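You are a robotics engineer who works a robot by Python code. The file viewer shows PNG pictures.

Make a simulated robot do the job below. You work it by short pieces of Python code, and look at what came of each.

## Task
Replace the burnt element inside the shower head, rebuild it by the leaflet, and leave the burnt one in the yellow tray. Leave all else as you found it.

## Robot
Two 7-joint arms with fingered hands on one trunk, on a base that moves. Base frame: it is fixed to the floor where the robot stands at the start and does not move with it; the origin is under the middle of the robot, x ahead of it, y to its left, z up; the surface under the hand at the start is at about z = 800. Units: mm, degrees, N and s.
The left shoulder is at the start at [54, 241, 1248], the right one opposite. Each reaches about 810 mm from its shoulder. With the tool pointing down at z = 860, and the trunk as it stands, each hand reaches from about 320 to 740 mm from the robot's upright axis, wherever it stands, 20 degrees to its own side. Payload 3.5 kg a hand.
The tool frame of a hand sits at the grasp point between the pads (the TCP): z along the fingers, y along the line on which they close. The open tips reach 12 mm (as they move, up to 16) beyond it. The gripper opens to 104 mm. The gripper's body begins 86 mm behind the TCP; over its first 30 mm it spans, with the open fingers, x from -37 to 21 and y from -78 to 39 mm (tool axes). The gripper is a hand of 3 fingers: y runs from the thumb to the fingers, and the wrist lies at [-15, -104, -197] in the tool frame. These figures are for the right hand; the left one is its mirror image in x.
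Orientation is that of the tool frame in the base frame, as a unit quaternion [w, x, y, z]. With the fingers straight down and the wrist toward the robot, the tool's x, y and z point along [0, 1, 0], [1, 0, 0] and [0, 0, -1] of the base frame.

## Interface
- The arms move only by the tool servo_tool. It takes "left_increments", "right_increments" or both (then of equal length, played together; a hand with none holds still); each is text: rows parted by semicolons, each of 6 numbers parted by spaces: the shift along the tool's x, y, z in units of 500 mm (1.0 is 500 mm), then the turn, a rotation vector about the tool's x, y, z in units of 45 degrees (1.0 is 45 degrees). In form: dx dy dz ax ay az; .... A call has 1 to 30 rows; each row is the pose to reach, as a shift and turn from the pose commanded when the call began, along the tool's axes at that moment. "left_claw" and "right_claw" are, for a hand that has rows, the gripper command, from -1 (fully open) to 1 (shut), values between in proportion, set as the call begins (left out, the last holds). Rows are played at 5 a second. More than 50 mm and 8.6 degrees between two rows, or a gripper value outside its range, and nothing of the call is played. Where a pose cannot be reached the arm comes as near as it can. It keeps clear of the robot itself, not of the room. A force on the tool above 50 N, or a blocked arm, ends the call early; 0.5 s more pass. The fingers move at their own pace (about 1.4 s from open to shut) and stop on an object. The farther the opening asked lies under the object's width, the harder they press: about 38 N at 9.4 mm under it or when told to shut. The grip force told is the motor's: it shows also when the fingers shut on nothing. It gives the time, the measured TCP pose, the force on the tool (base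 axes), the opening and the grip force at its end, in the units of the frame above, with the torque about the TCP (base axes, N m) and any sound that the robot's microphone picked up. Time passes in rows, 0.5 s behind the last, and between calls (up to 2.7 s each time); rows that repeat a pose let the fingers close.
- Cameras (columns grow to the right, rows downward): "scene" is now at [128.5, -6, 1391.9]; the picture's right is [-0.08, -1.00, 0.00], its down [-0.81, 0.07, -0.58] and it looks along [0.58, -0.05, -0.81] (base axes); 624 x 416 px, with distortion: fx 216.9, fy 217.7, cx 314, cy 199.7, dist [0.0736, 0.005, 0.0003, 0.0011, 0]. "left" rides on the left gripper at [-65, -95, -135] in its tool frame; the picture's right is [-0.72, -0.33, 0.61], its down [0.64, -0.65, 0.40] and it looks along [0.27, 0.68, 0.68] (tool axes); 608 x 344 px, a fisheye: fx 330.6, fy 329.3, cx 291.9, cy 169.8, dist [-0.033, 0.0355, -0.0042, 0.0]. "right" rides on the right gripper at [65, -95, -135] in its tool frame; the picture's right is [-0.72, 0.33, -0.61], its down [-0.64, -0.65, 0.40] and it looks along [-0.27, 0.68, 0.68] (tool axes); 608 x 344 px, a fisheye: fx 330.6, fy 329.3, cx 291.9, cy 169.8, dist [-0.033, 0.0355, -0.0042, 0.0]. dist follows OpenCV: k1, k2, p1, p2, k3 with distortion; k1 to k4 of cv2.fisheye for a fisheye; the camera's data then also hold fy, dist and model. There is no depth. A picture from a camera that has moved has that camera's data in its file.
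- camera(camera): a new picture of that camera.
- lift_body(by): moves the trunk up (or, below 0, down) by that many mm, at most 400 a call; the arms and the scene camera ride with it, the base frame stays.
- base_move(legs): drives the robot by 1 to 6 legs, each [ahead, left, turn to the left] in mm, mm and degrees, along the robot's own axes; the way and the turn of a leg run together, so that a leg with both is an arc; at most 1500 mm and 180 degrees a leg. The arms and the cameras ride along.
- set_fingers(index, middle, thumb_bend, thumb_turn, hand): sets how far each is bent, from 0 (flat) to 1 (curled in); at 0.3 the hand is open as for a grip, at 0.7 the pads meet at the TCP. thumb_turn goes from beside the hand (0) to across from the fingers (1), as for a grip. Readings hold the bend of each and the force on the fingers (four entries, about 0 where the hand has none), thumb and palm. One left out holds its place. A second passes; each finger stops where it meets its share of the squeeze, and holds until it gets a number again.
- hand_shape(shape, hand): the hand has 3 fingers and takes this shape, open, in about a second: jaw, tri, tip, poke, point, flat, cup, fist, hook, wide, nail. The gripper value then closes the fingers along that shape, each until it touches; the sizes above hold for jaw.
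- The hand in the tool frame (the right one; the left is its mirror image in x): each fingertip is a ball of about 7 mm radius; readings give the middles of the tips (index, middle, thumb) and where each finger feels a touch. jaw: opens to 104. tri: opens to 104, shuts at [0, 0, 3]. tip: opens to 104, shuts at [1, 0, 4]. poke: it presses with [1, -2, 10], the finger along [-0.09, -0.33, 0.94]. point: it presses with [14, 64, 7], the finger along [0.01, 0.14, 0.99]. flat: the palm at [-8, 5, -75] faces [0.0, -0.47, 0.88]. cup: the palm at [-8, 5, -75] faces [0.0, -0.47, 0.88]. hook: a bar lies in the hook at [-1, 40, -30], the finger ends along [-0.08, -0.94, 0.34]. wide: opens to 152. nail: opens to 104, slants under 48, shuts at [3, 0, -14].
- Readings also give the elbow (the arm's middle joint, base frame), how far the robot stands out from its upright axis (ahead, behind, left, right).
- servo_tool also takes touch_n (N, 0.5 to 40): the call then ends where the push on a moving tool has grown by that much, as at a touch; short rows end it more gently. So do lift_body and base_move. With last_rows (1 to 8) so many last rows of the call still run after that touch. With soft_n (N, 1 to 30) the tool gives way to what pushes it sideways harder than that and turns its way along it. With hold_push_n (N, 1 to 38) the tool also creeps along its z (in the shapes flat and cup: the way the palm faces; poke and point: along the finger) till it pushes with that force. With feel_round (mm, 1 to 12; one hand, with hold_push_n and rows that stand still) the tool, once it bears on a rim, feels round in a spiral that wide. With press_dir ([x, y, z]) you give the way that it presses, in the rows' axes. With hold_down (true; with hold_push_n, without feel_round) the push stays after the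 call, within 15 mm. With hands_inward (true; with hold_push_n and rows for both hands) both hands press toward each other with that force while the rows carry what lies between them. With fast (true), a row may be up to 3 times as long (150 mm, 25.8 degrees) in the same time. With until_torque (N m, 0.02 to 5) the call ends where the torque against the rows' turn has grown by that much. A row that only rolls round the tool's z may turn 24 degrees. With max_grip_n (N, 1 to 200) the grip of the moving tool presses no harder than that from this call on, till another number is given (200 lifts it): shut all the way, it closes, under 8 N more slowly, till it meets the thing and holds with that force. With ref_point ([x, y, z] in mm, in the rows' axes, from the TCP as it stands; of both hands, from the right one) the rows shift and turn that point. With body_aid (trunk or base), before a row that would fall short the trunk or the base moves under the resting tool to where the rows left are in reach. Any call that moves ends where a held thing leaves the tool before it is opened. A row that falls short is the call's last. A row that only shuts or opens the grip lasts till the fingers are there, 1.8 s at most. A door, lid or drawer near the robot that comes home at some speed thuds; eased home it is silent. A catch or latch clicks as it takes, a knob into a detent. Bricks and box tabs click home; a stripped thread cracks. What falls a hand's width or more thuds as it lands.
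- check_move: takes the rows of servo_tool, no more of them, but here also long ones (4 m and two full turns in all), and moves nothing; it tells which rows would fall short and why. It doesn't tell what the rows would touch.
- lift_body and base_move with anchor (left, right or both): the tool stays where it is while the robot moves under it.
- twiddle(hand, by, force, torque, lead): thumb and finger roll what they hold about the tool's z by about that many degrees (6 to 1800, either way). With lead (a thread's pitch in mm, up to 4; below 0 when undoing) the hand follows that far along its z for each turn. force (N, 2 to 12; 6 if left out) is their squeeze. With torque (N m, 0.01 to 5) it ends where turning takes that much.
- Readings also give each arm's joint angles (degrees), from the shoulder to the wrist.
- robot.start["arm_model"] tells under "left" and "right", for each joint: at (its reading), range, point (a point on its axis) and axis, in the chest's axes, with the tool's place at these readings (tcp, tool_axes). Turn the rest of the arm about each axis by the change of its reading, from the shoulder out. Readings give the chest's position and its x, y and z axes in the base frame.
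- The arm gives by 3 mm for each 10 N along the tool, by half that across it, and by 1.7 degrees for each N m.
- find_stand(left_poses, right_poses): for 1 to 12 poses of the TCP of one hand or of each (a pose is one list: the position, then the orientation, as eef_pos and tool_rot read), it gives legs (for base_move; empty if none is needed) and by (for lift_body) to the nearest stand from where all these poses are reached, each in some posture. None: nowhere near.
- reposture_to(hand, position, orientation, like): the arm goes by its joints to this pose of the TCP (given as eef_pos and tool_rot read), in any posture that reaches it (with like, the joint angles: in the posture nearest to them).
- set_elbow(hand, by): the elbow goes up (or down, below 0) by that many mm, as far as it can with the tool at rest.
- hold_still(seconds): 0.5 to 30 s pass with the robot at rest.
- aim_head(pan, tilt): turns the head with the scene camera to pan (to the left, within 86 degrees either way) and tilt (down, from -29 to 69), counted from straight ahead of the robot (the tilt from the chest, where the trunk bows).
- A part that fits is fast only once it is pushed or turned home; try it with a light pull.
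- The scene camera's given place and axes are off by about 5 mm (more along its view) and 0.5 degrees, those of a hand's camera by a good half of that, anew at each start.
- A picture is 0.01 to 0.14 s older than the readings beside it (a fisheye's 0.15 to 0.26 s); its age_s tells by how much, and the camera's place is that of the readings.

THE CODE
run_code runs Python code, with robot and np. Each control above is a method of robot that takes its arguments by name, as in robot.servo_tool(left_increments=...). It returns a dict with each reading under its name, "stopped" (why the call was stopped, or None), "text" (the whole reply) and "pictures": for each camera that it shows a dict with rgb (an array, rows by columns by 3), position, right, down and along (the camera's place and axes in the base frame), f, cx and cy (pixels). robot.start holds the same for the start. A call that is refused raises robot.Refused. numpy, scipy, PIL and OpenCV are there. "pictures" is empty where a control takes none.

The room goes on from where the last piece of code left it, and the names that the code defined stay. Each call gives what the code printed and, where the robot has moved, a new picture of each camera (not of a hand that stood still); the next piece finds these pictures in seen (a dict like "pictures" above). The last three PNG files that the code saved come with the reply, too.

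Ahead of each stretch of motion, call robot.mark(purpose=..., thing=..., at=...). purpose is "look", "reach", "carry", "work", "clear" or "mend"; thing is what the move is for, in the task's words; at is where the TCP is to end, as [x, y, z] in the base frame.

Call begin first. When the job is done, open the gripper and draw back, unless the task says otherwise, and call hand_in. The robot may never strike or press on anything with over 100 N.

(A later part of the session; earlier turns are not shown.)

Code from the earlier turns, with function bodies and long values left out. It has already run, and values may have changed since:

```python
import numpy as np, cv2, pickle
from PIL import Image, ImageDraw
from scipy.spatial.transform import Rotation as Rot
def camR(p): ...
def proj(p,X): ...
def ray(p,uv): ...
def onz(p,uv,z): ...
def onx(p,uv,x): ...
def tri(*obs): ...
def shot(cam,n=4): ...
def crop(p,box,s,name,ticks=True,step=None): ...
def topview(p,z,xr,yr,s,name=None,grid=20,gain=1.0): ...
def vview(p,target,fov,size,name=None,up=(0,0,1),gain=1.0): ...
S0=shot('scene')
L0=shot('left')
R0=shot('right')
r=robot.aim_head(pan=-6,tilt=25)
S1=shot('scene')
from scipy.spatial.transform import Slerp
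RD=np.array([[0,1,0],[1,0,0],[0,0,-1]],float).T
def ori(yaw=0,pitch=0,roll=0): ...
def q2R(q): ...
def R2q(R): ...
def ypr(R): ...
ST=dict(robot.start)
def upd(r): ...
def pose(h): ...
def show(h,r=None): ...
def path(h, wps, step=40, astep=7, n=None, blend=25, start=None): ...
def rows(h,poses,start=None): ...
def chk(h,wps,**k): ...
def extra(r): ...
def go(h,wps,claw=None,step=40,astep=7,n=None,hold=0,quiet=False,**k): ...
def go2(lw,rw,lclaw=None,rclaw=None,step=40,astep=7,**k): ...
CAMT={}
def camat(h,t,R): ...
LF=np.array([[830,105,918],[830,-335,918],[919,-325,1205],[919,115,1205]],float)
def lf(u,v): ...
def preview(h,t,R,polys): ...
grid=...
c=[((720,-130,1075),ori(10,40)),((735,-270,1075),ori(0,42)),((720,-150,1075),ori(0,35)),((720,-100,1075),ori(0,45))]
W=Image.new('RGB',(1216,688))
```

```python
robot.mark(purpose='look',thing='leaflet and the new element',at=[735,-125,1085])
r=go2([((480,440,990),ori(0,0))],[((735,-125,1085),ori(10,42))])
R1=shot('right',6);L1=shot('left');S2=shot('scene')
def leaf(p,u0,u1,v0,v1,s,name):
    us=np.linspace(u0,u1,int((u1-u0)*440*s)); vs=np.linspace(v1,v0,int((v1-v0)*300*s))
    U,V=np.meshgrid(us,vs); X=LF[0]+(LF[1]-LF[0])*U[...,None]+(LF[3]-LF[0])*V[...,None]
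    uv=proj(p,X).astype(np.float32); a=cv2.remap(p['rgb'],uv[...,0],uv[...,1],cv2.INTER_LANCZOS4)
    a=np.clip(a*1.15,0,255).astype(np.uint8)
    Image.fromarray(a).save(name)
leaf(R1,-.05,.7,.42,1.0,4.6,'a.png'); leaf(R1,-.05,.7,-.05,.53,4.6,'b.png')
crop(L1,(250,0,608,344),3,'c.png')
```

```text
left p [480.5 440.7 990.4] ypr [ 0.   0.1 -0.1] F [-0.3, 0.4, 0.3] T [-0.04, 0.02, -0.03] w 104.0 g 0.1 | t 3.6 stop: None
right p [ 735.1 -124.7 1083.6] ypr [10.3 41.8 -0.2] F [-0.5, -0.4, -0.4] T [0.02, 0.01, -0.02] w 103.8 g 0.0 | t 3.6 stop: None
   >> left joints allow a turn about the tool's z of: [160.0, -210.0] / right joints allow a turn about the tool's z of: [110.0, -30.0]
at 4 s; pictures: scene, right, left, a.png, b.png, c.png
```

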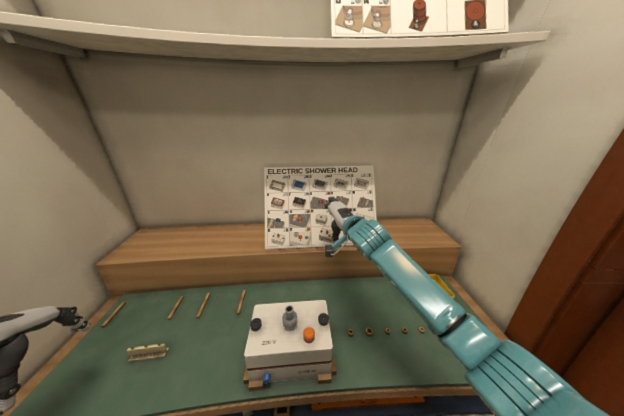

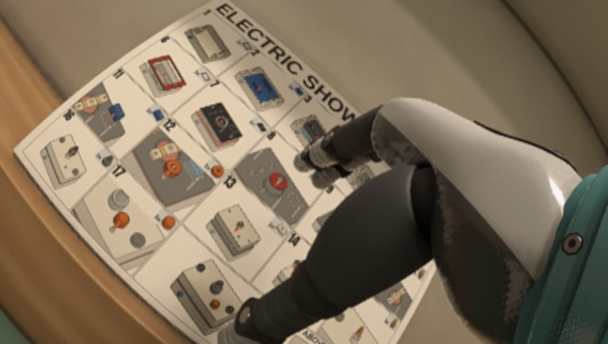

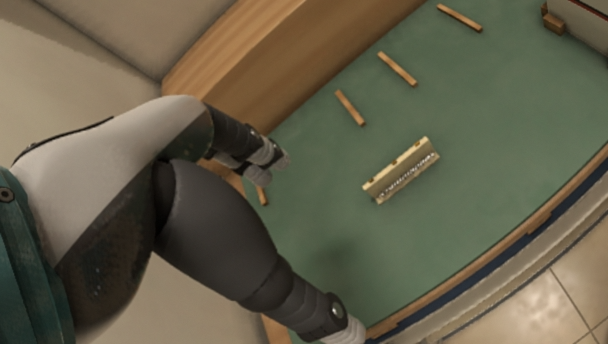

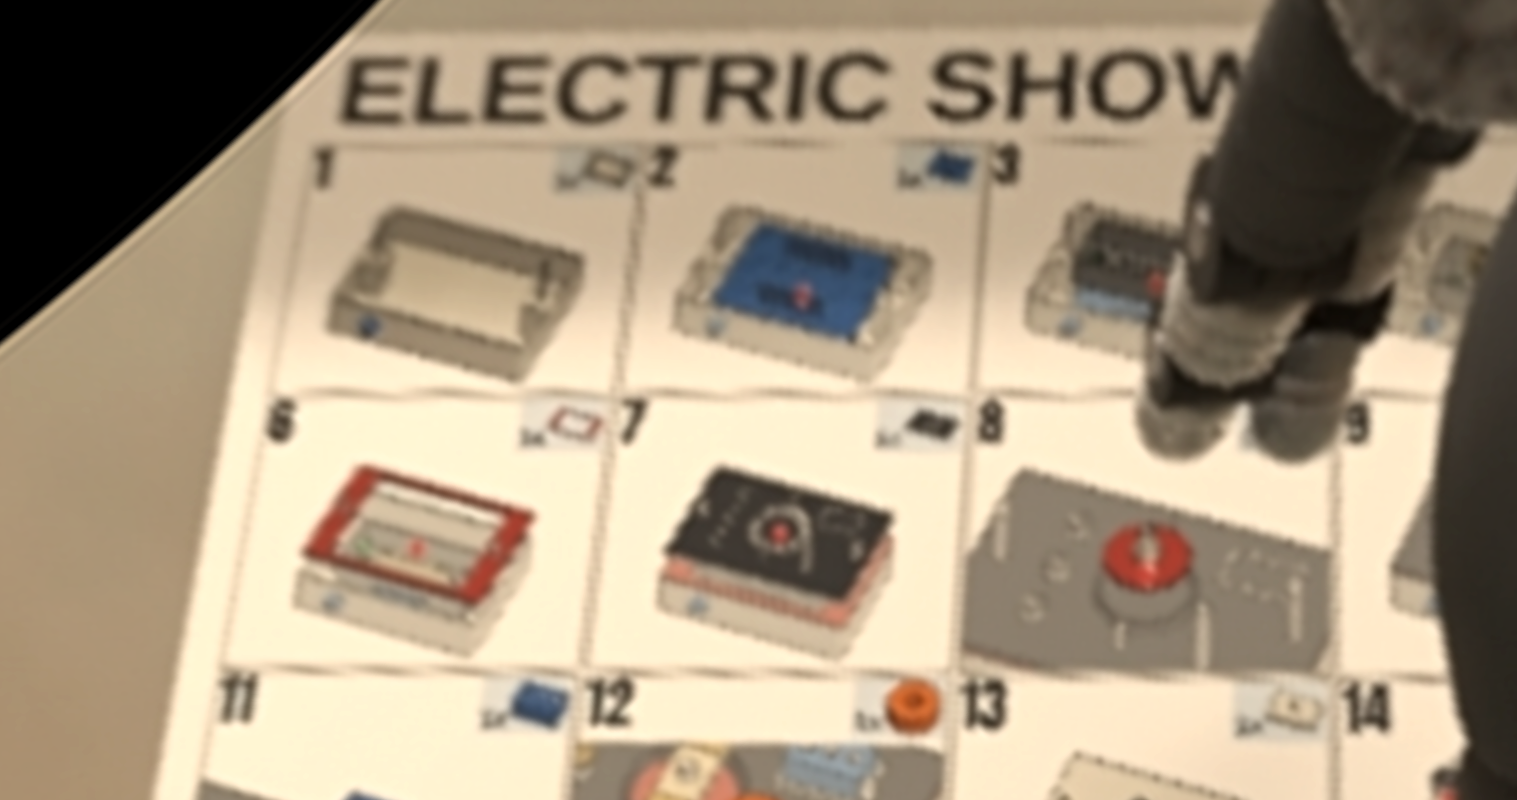

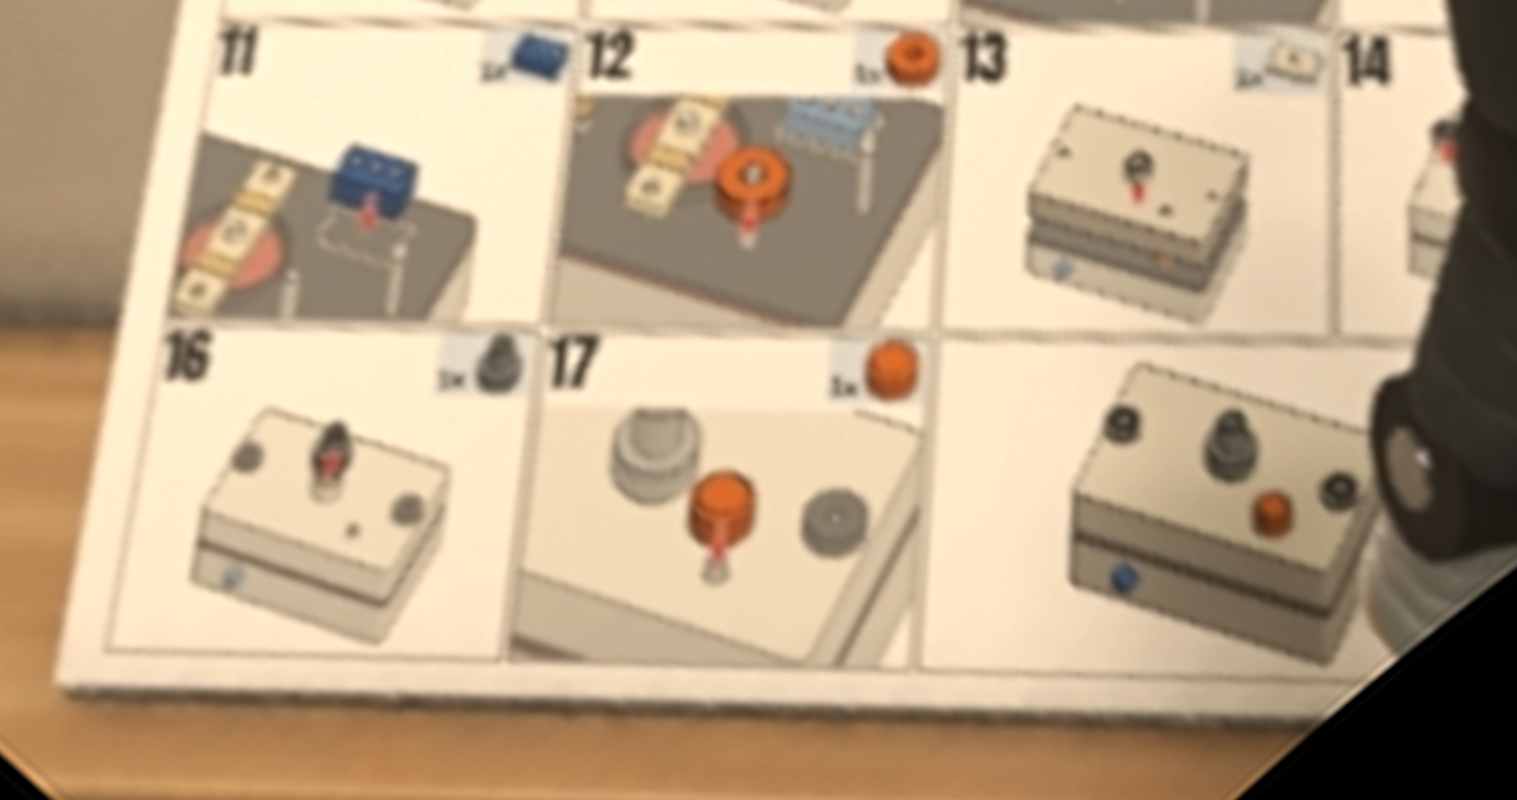

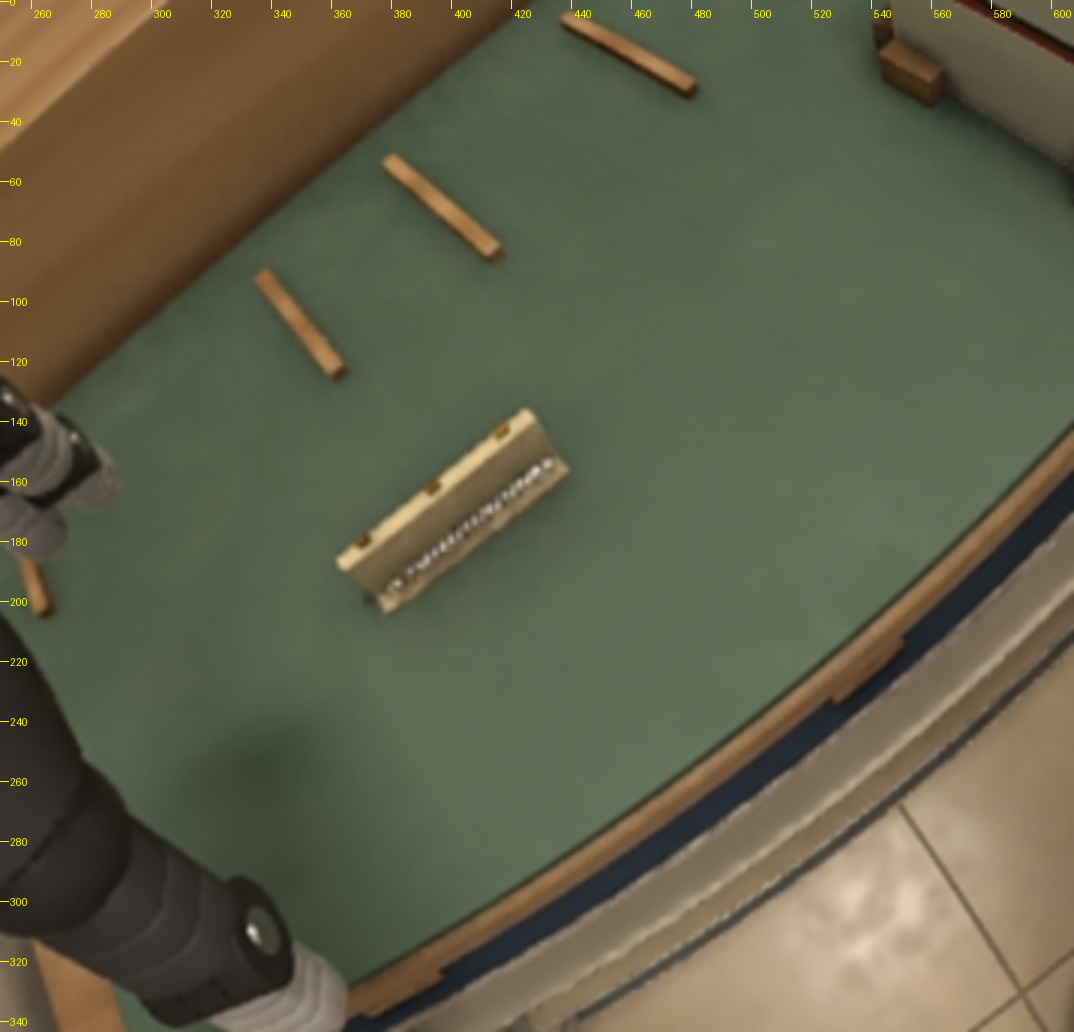

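```python
print('BL',tri((S1,(264.5,248.5)),(R1,(13,152))))
print('TL',tri((S1,(263.5,167)),(R1,(218,-1))))
BL=tri((S1,(264.5,248.5)),(R1,(13,152)))[0]; 
BR=onz(S1,(378,244),BL[2]); TR=tri((S1,(373,165)),(R0,(525,36)))[0]; TL=onz(S1,(263.5,167),TR[2])
print(BL,BR,TR,TL)
LF=np.array([BL,BR,TR,TL])
grid=[[lf(u,v) for v in np.linspace(0,.88,8)] for u in np.linspace(0.03,.97,6)]+[[lf(u,v) for u in np.linspace(0,1,8)] for v in np.linspace(0.02,.88,5)]
c=[((735,-125,1085),ori(10,42)),((780,-285,1135),ori(0,42)),((790,-290,1150),ori(0,40)),((790,-270,1150),ori(-8,40))]
W=Image.new('RGB',(1216,688))
for i,(t,R) in enumerate(c): W.paste(preview('right',t,R,grid),(608*(i%2),344*(i//2))); chk('right',[(t,R)])
W.save('a.png')
topview(S2,800,(400,850),(-650,700),1.15,'b.png',50)
```

```text
BL (array([818.1, 103.1, 934.2]), array([2.1, 2.1]))
TL (array([ 963.1,   94.3, 1199.4]), array([2.4, 2.4]))
[818.1 103.1 934.2] [ 798.1 -321.3  934.2] [ 919.  -316.2 1205. ] [ 939.    93.2 1205. ]
right every row is in reach
right fingertips at the last pose, as now bent (base frame): [[778.0, -112.0, 1123.0], [783.0, -128.0, 1123.0], [693.0, -132.0, 1045.0]]
right every row is in reach
right fingertips at the last pose, as now bent (base frame): [[825.0, -280.0, 1172.0], [826.0, -297.0, 1172.0], [737.0, -285.0, 1095.0]]
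right every row is in reach
right fingertips at the last pose, as now bent (base frame): [[836.0, -285.0, 1186.0], [837.0, -302.0, 1186.0], [746.0, -290.0, 1111.0]]
right every row is in reach
right fingertips at the last pose, as now bent (base frame): [[836.0, -271.0, 1186.0], [835.0, -288.0, 1186.0], [746.0, -264.0, 1111.0]]
at 4 s; pictures: scene, a.png, b.png
```

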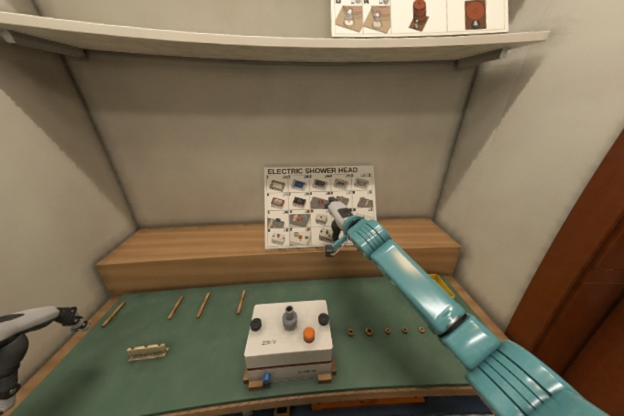

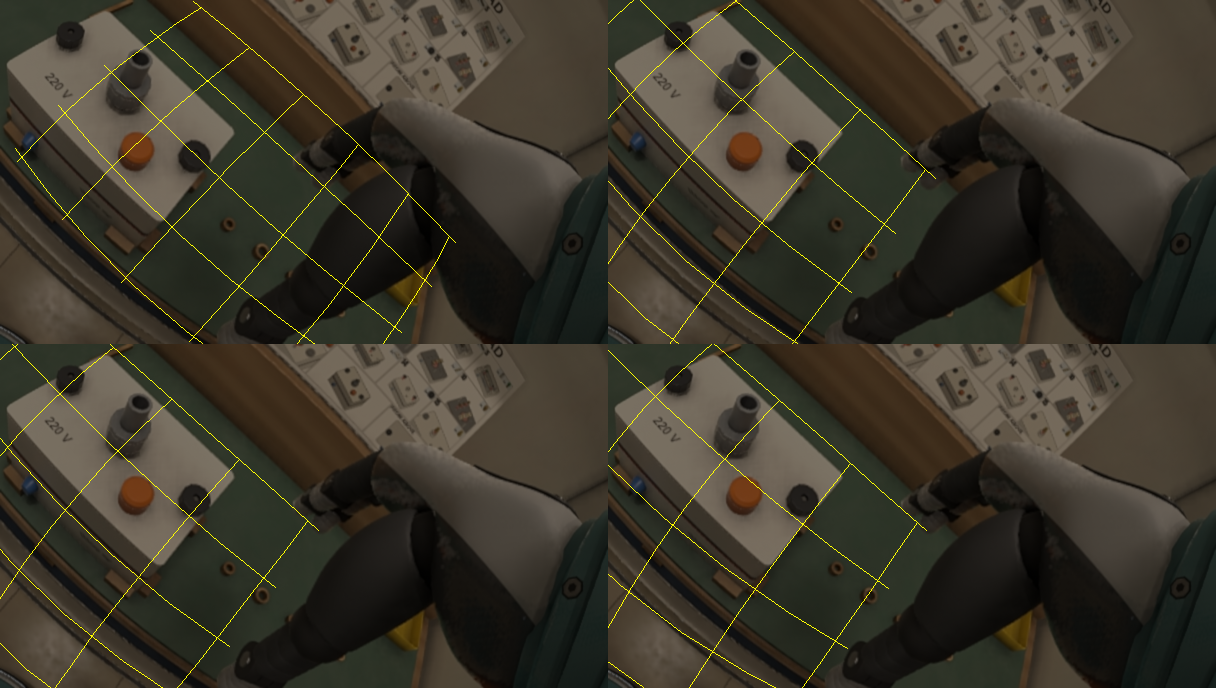

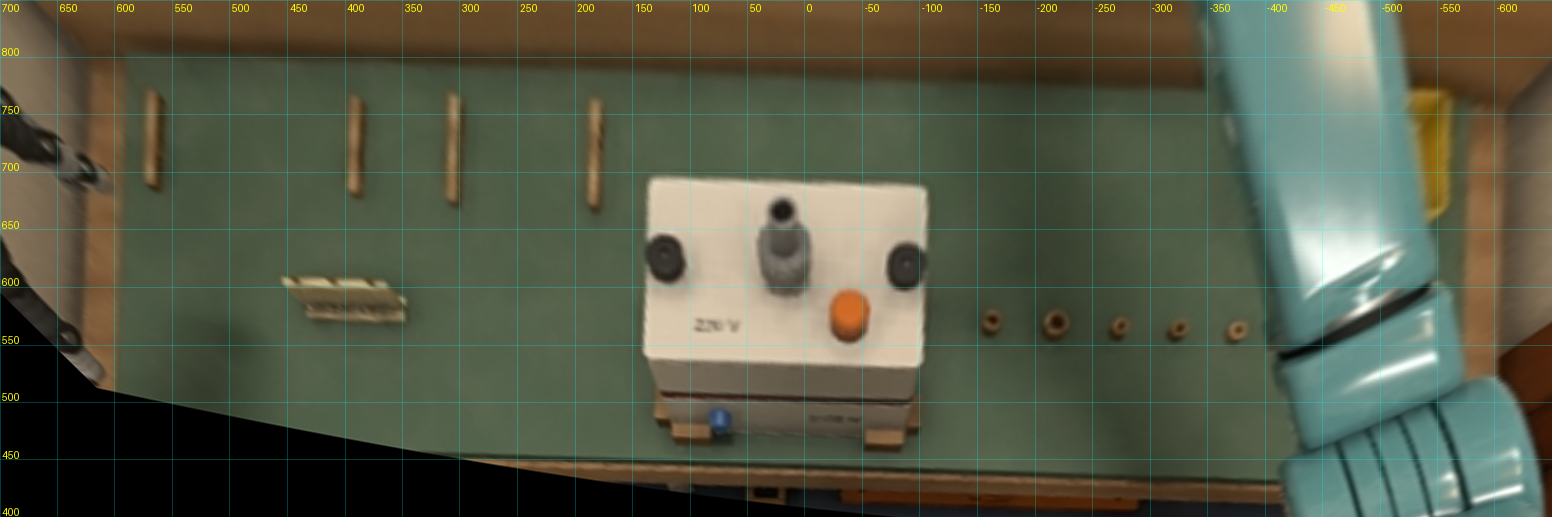

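```python
robot.mark(purpose='look',thing='leaflet',at=[785,-280,1138])
r=go('right',[((785,-280,1138),ori(0,41))])
R2=shot('right',8)
leaf(R2,.38,1.03,.62,.95,5.5,'a.png'); leaf(R2,.38,1.03,.38,.72,5.5,'b.png'); leaf(R2,.38,1.03,.1,.48,5.5,'c.png')
```

```text
right p [ 783.  -280.9 1139.5] ypr [-0.1 41.3  0. ] F [0.6, -0.8, 0.0] T [-0.01, 0.0, -0.02] w 103.8 g 0.0 | t 5.3 stop: None
   >> right joints allow a turn about the tool's z of: [80.0, -20.0]
at 5 s; pictures: scene, right, a.png, b.png, c.png
```

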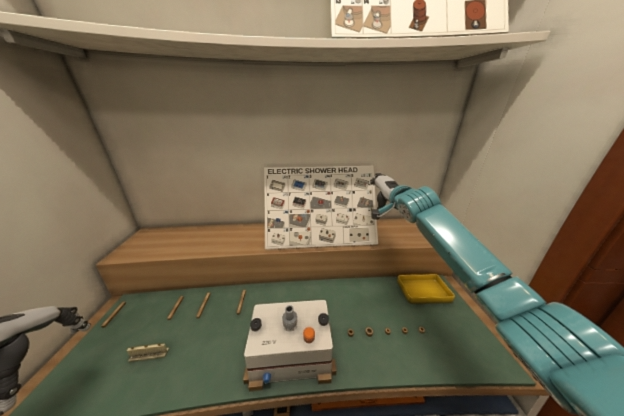

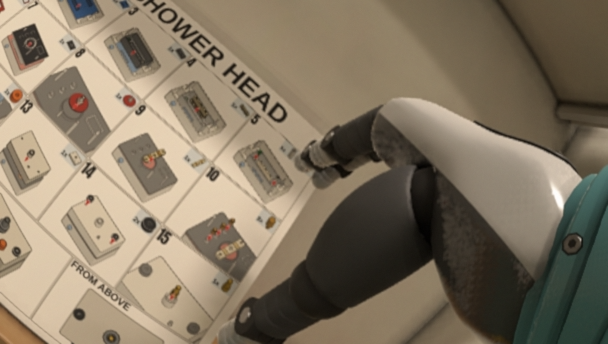

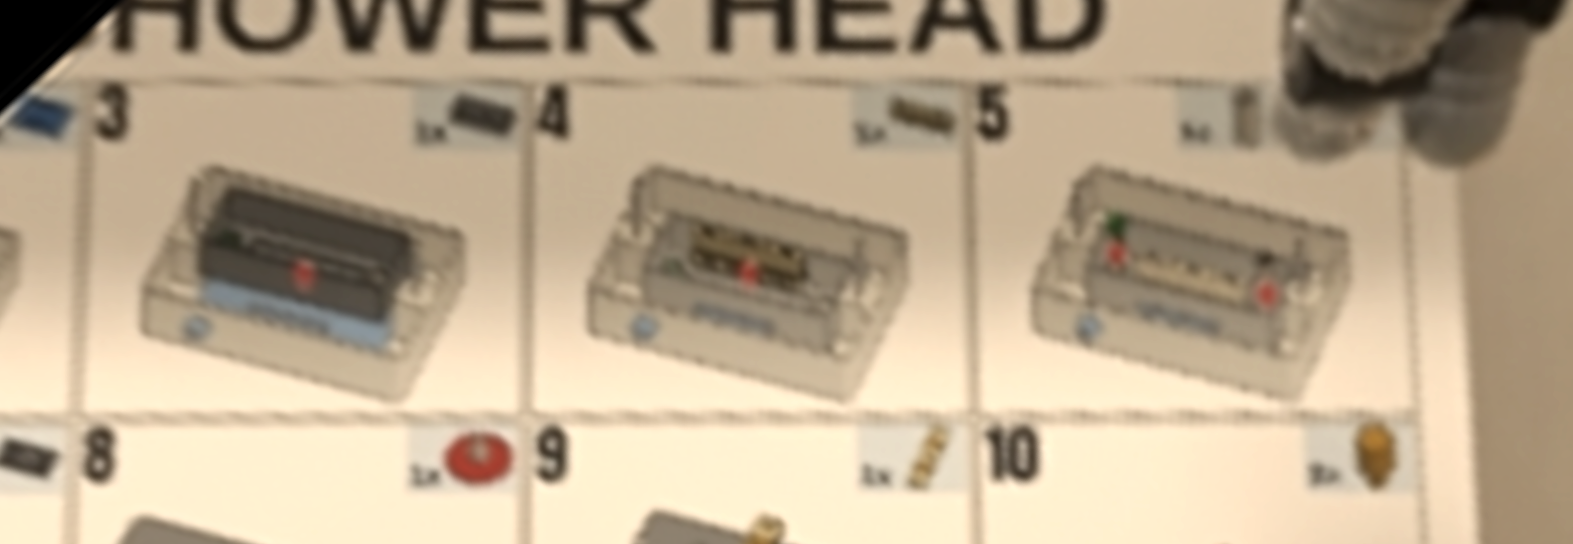

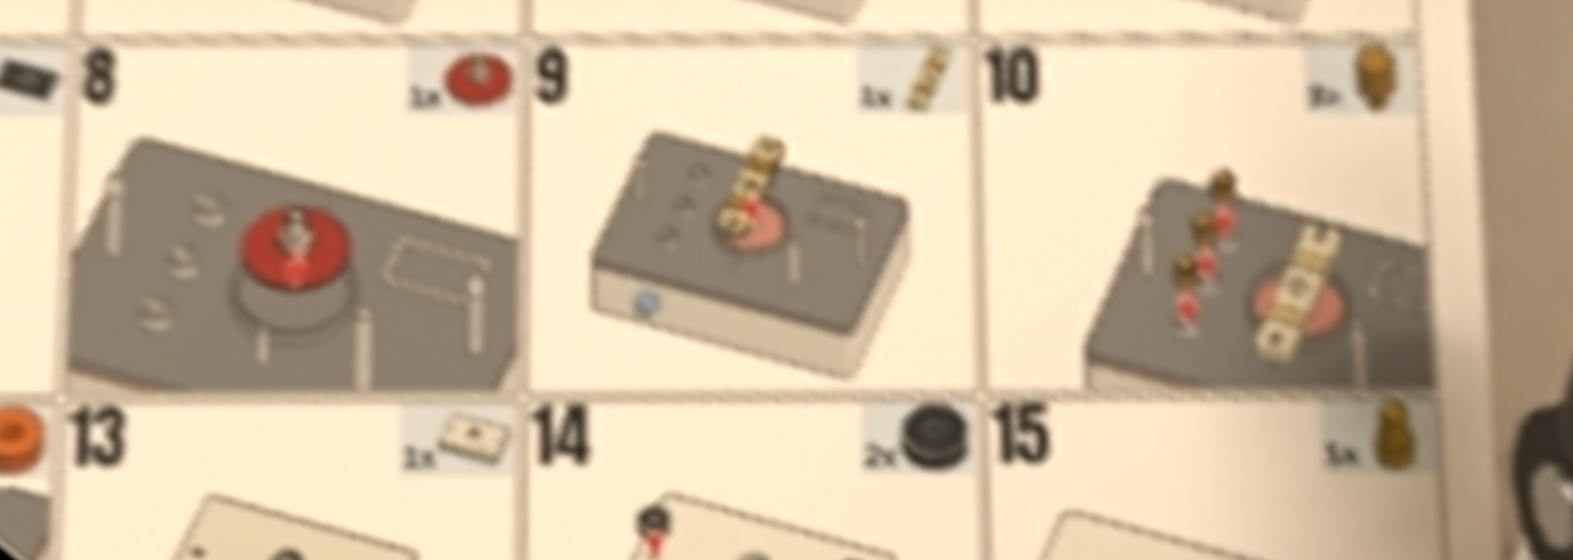

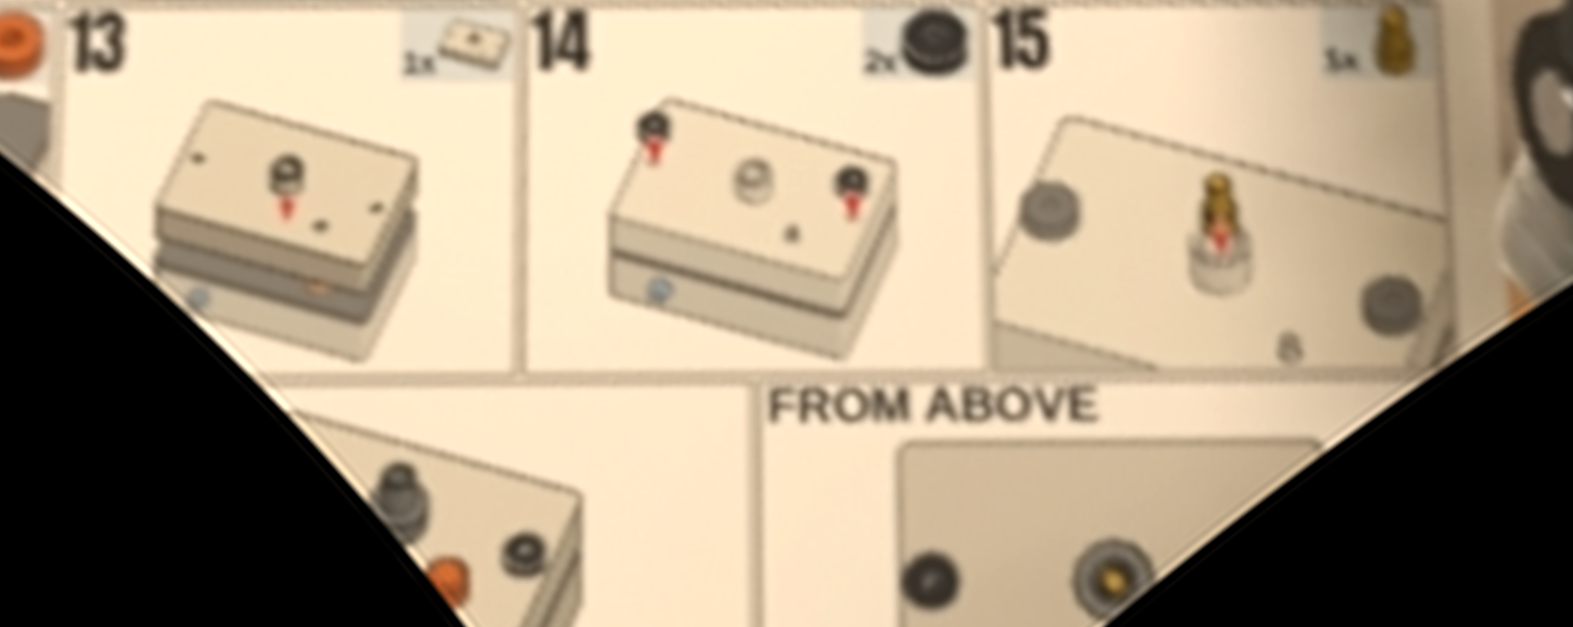

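```python
S3=shot('scene',6)
print('FL',tri((R0,(6,62)),(L0,(371,144)),(S0,(259.5,204.5))))
print('BL',tri((R0,(108,10)),(L0,(313,68)),(S0,(263.5,168.5))))
print('BR',tri((R0,(236,132)),(S0,(330.5,166.5))))
print('FR',tri((R0,(160,223)),(S0,(334,201.5))))
print('nutL',tri((R0,(70.5,31)),(L0,(342,80))))
print('knob',tri((R0,(137.5,146)),(L0,(476,3))))
crop(R0,(40,0,240,200),6,'a.png'); crop(L0,(300,0,560,200),5.5,'b.png')
topview(S3,800,(400,850),(-650,100),1.8,'c.png',50)
```

```text
FL (array([468.4, 112. , 915.6]), array([1.8, 2.4, 4.1]))
BL (array([595.9, 106.4, 917.3]), array([1.9, 2.1, 3.5]))
BR (array([591.1, -93.3, 912.4]), array([1.6, 1.6]))
FR (array([466.3, -88.2, 902.7]), array([0.1, 0.1]))
nutL (array([532. ,  93.6, 932.1]), array([1., 1.]))
knob (array([490.1, -35. , 935.7]), array([0.2, 0.2]))
at 5 s; pictures: a.png, b.png, c.png
```

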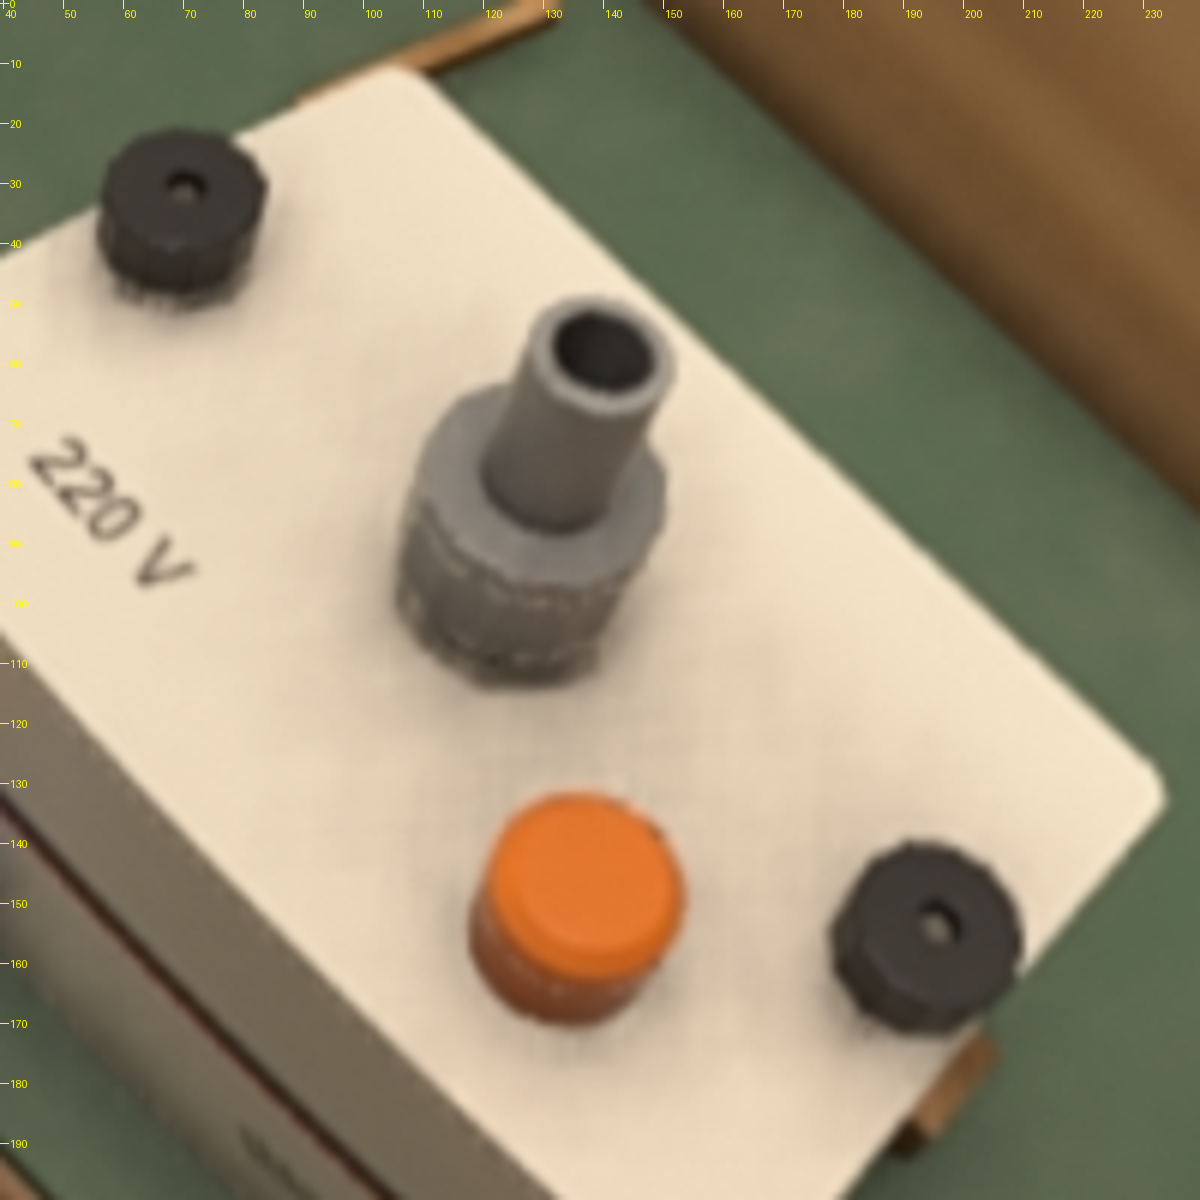

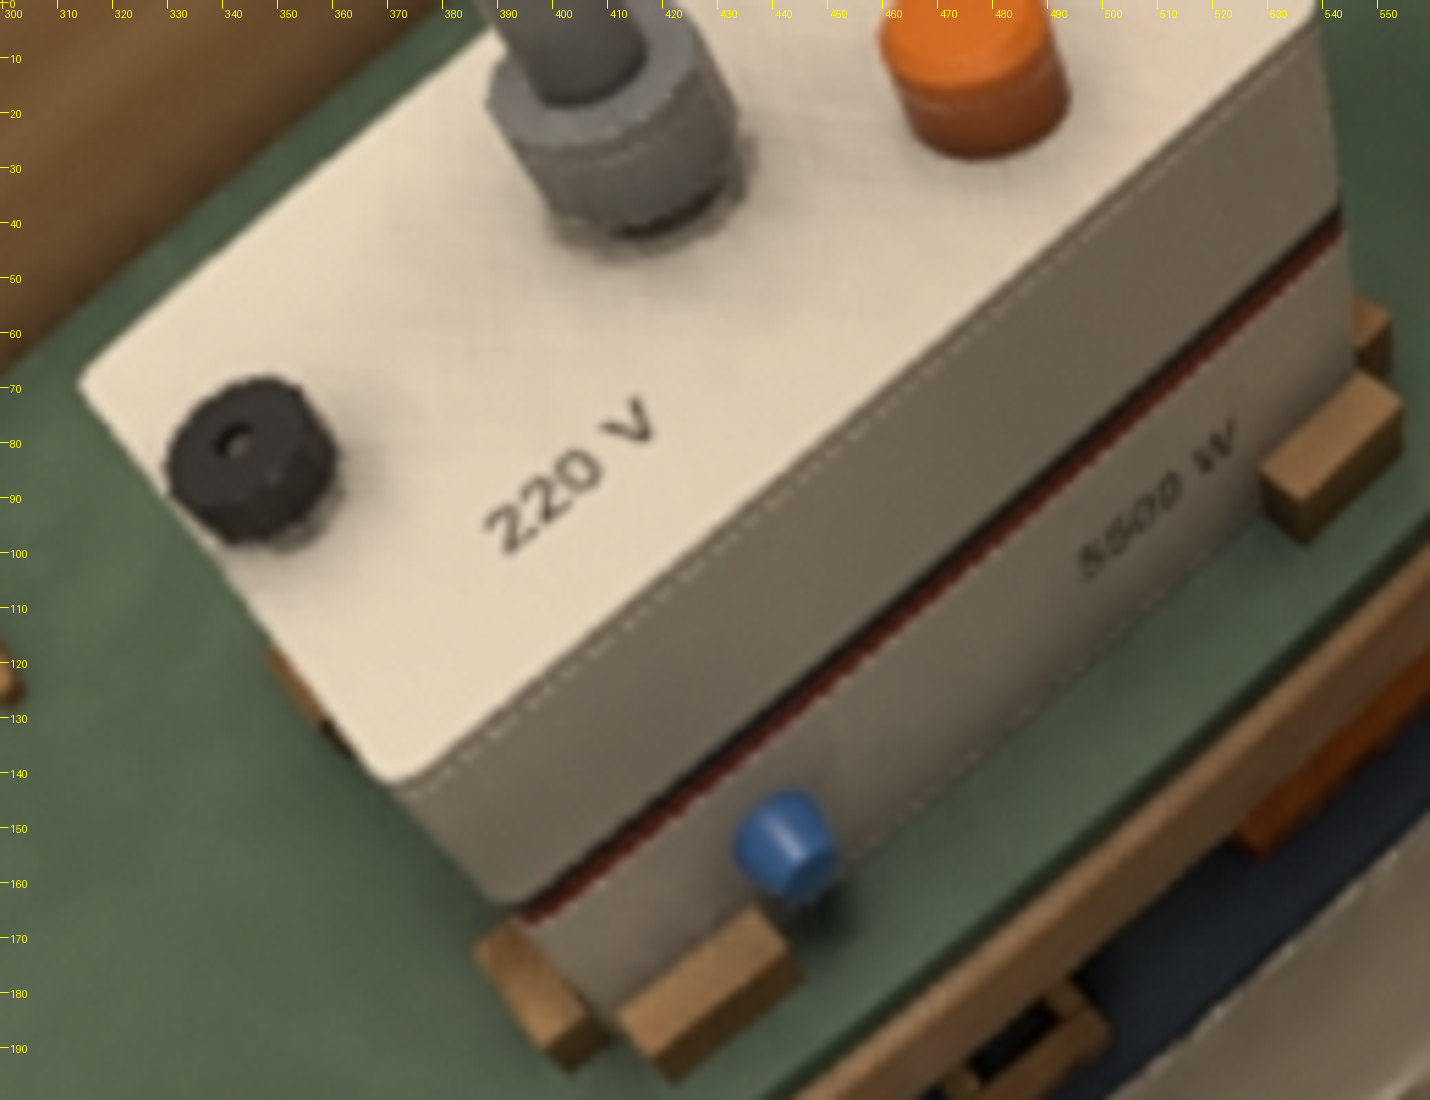

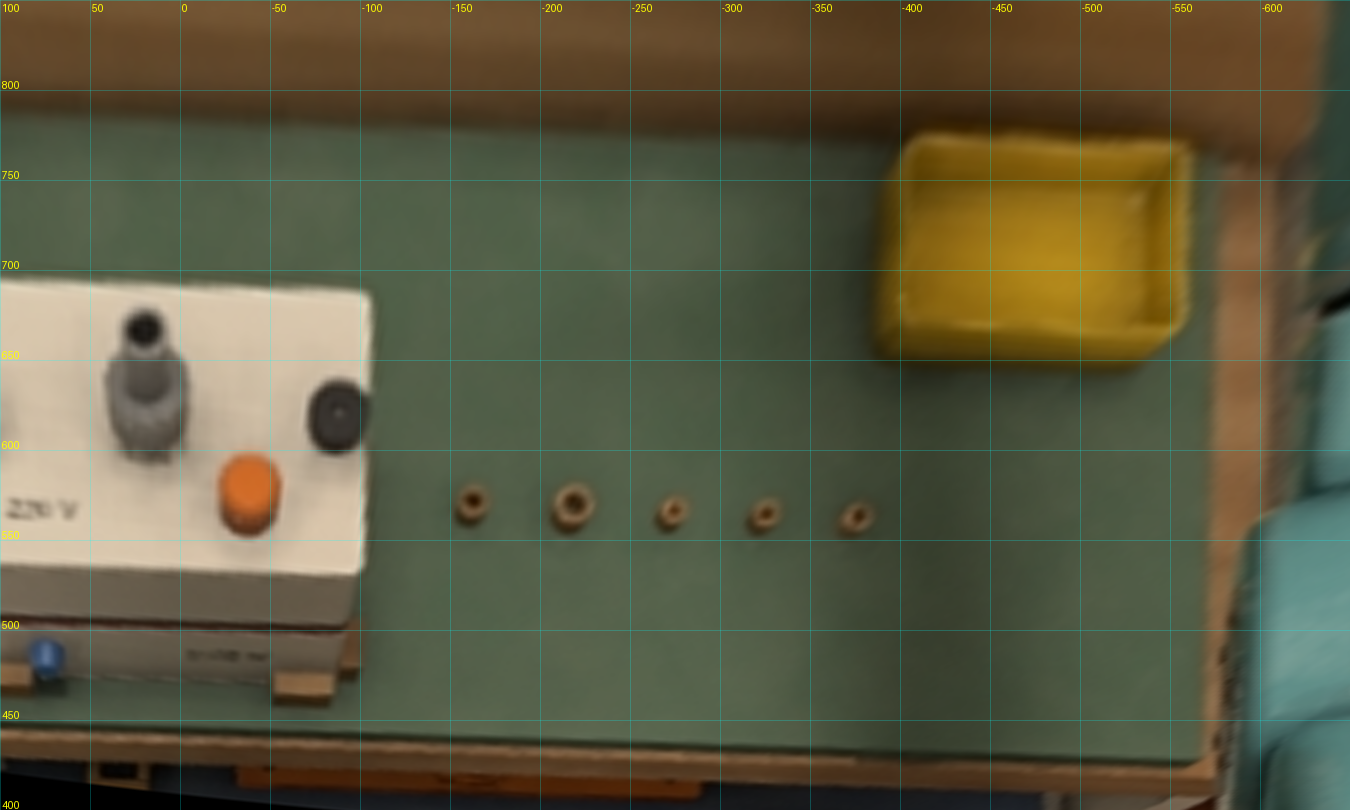

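```python
def claw(w): return float(np.clip(1-2*w/104,-1,1))
chk('right',[((560,-110,1040),ori(0,8)),((490,-37,990),ori(-5,0)),((490,-37,925),ori(-5,0))])
robot.mark(purpose='reach',thing='orange selector knob',at=[490,-35,926])
r=go('right',[((570,-100,1035),ori(0,5))],claw=claw(52))
R3=shot('right',6)
crop(R3,(0,0,400,344),3.5,'a.png')
print(ST['right_fingertips'],ST['right_joint angles'])
```

```text
right every row is in reach
right fingertips at the last pose, as now bent (base frame): [[550.0, -35.0, 922.0], [549.0, -52.0, 921.0], [433.0, -30.0, 924.0]]
right p [ 570.6  -99.4 1035.2] ypr [-0.2  4.8 -0.2] F [-0.2, 0.4, -0.1] T [-0.04, -0.01, 0.0] w 51.1 g 0.1 | t 7.6 stop: None
   >> right joints allow a turn about the tool's z of: [40.0, -130.0]
[[6.3, 32.8, 4.4], [-11.4, 33.3, 3.7], [0.0, -33.8, 2.6]] [56.0, 14.1, -41.2, 100.2, 16.2, -97.3, 42.7]
at 8 s; pictures: scene, right, a.png
```

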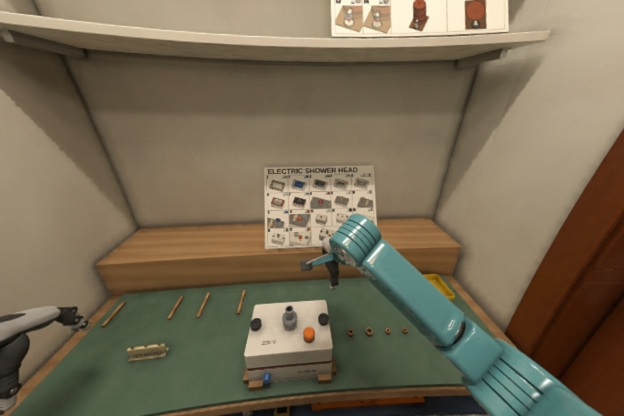

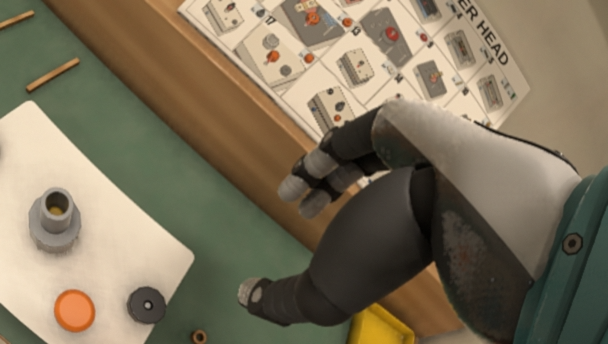

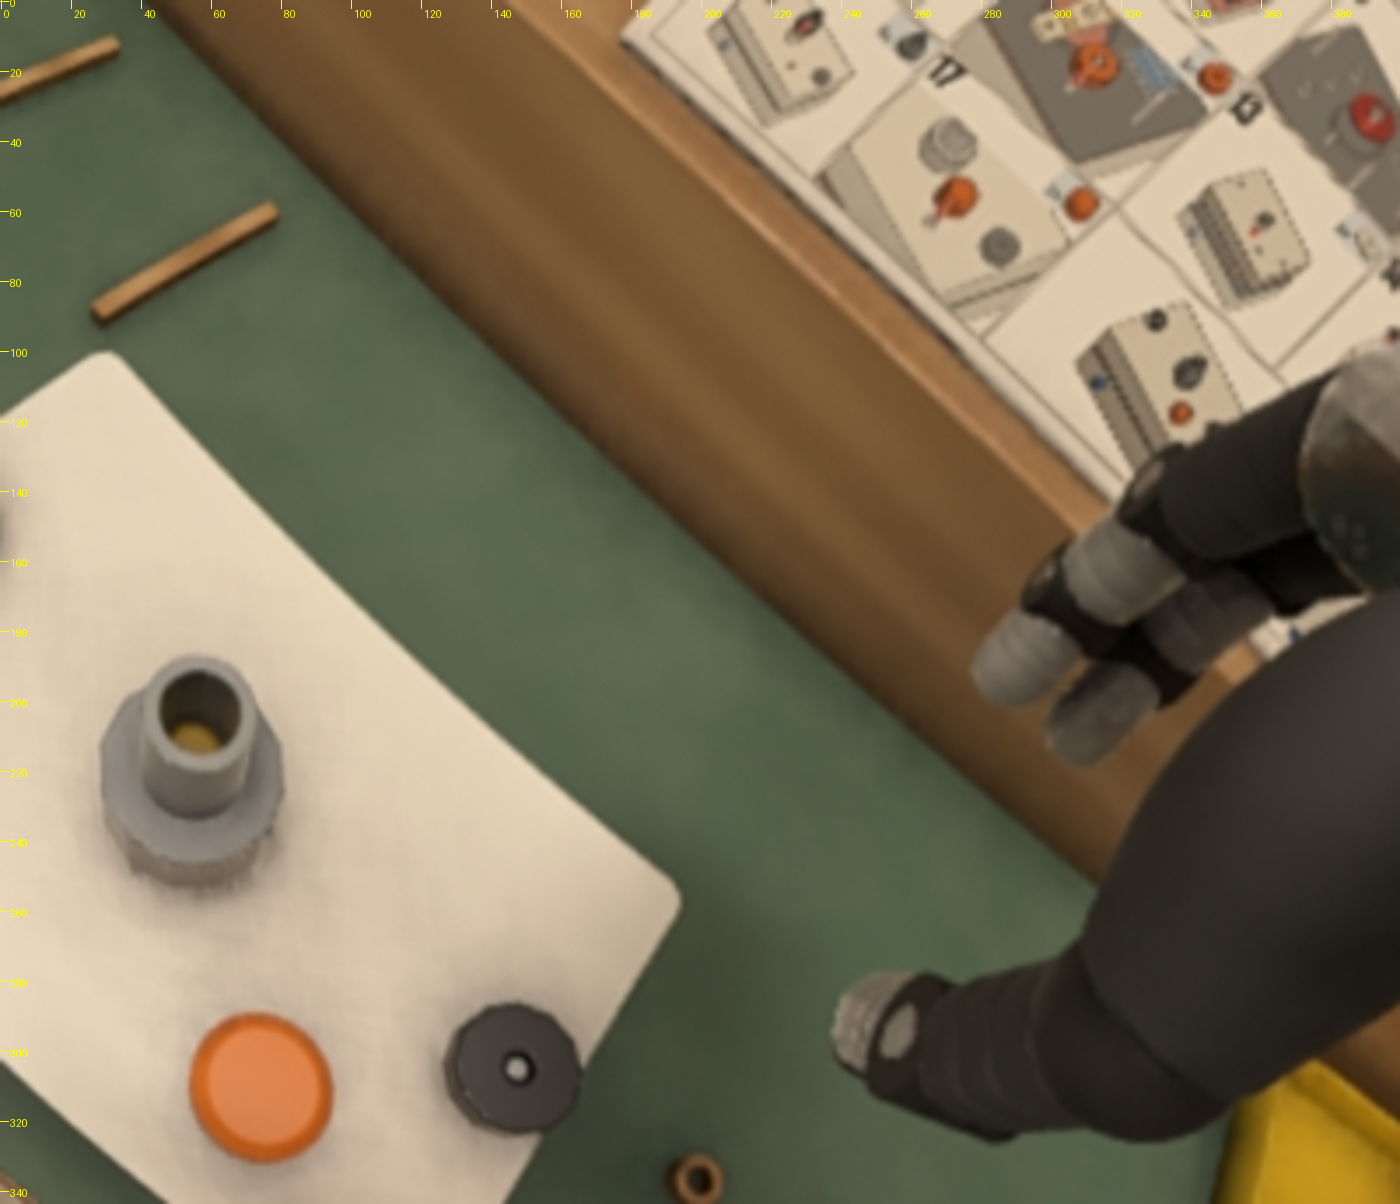

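```python
print('knob',tri((R0,(137.5,146)),(R3,(74.5,310))))
print('nutR',tri((R0,(195.5,153)),(R3,(147.3,304.6))))
print('inlet',tri((R0,(139.8,58.3)),(R3,(56.5,202.5))))
r=go('right',[((500,-55,1005),ori(-3,1)),((490,-35,968),ori(-5,0))])
R4=shot('right',6)
crop(R4,(60,40,400,344),4,'a.png')
print(ST['right_fingertips'],ST['right_joint angles'])
```

```text
knob (array([492. , -34.8, 932.2]), array([0.2, 0.2]))
nutR (array([526.5, -74.9, 929.5]), array([0.2, 0.2]))
inlet (array([531. ,  11.1, 967.7]), array([0., 0.]))
right p [491.  -33.7 968.8] ypr [-4.8  0.1  0.3] F [-0.3, 0.5, 0.6] T [0.0, 0.0, 0.0] w 51.1 g 0.0 | t 9.1 stop: None
   >> right joints allow a turn about the tool's z of: [20.0, -170.0]
[[6.3, 32.8, 4.4], [-11.4, 33.3, 3.7], [0.0, -33.8, 2.6]] [53.2, 12.0, -58.0, 106.0, 14.5, -103.4, 64.3]
at 9 s; pictures: scene, right, a.png
```

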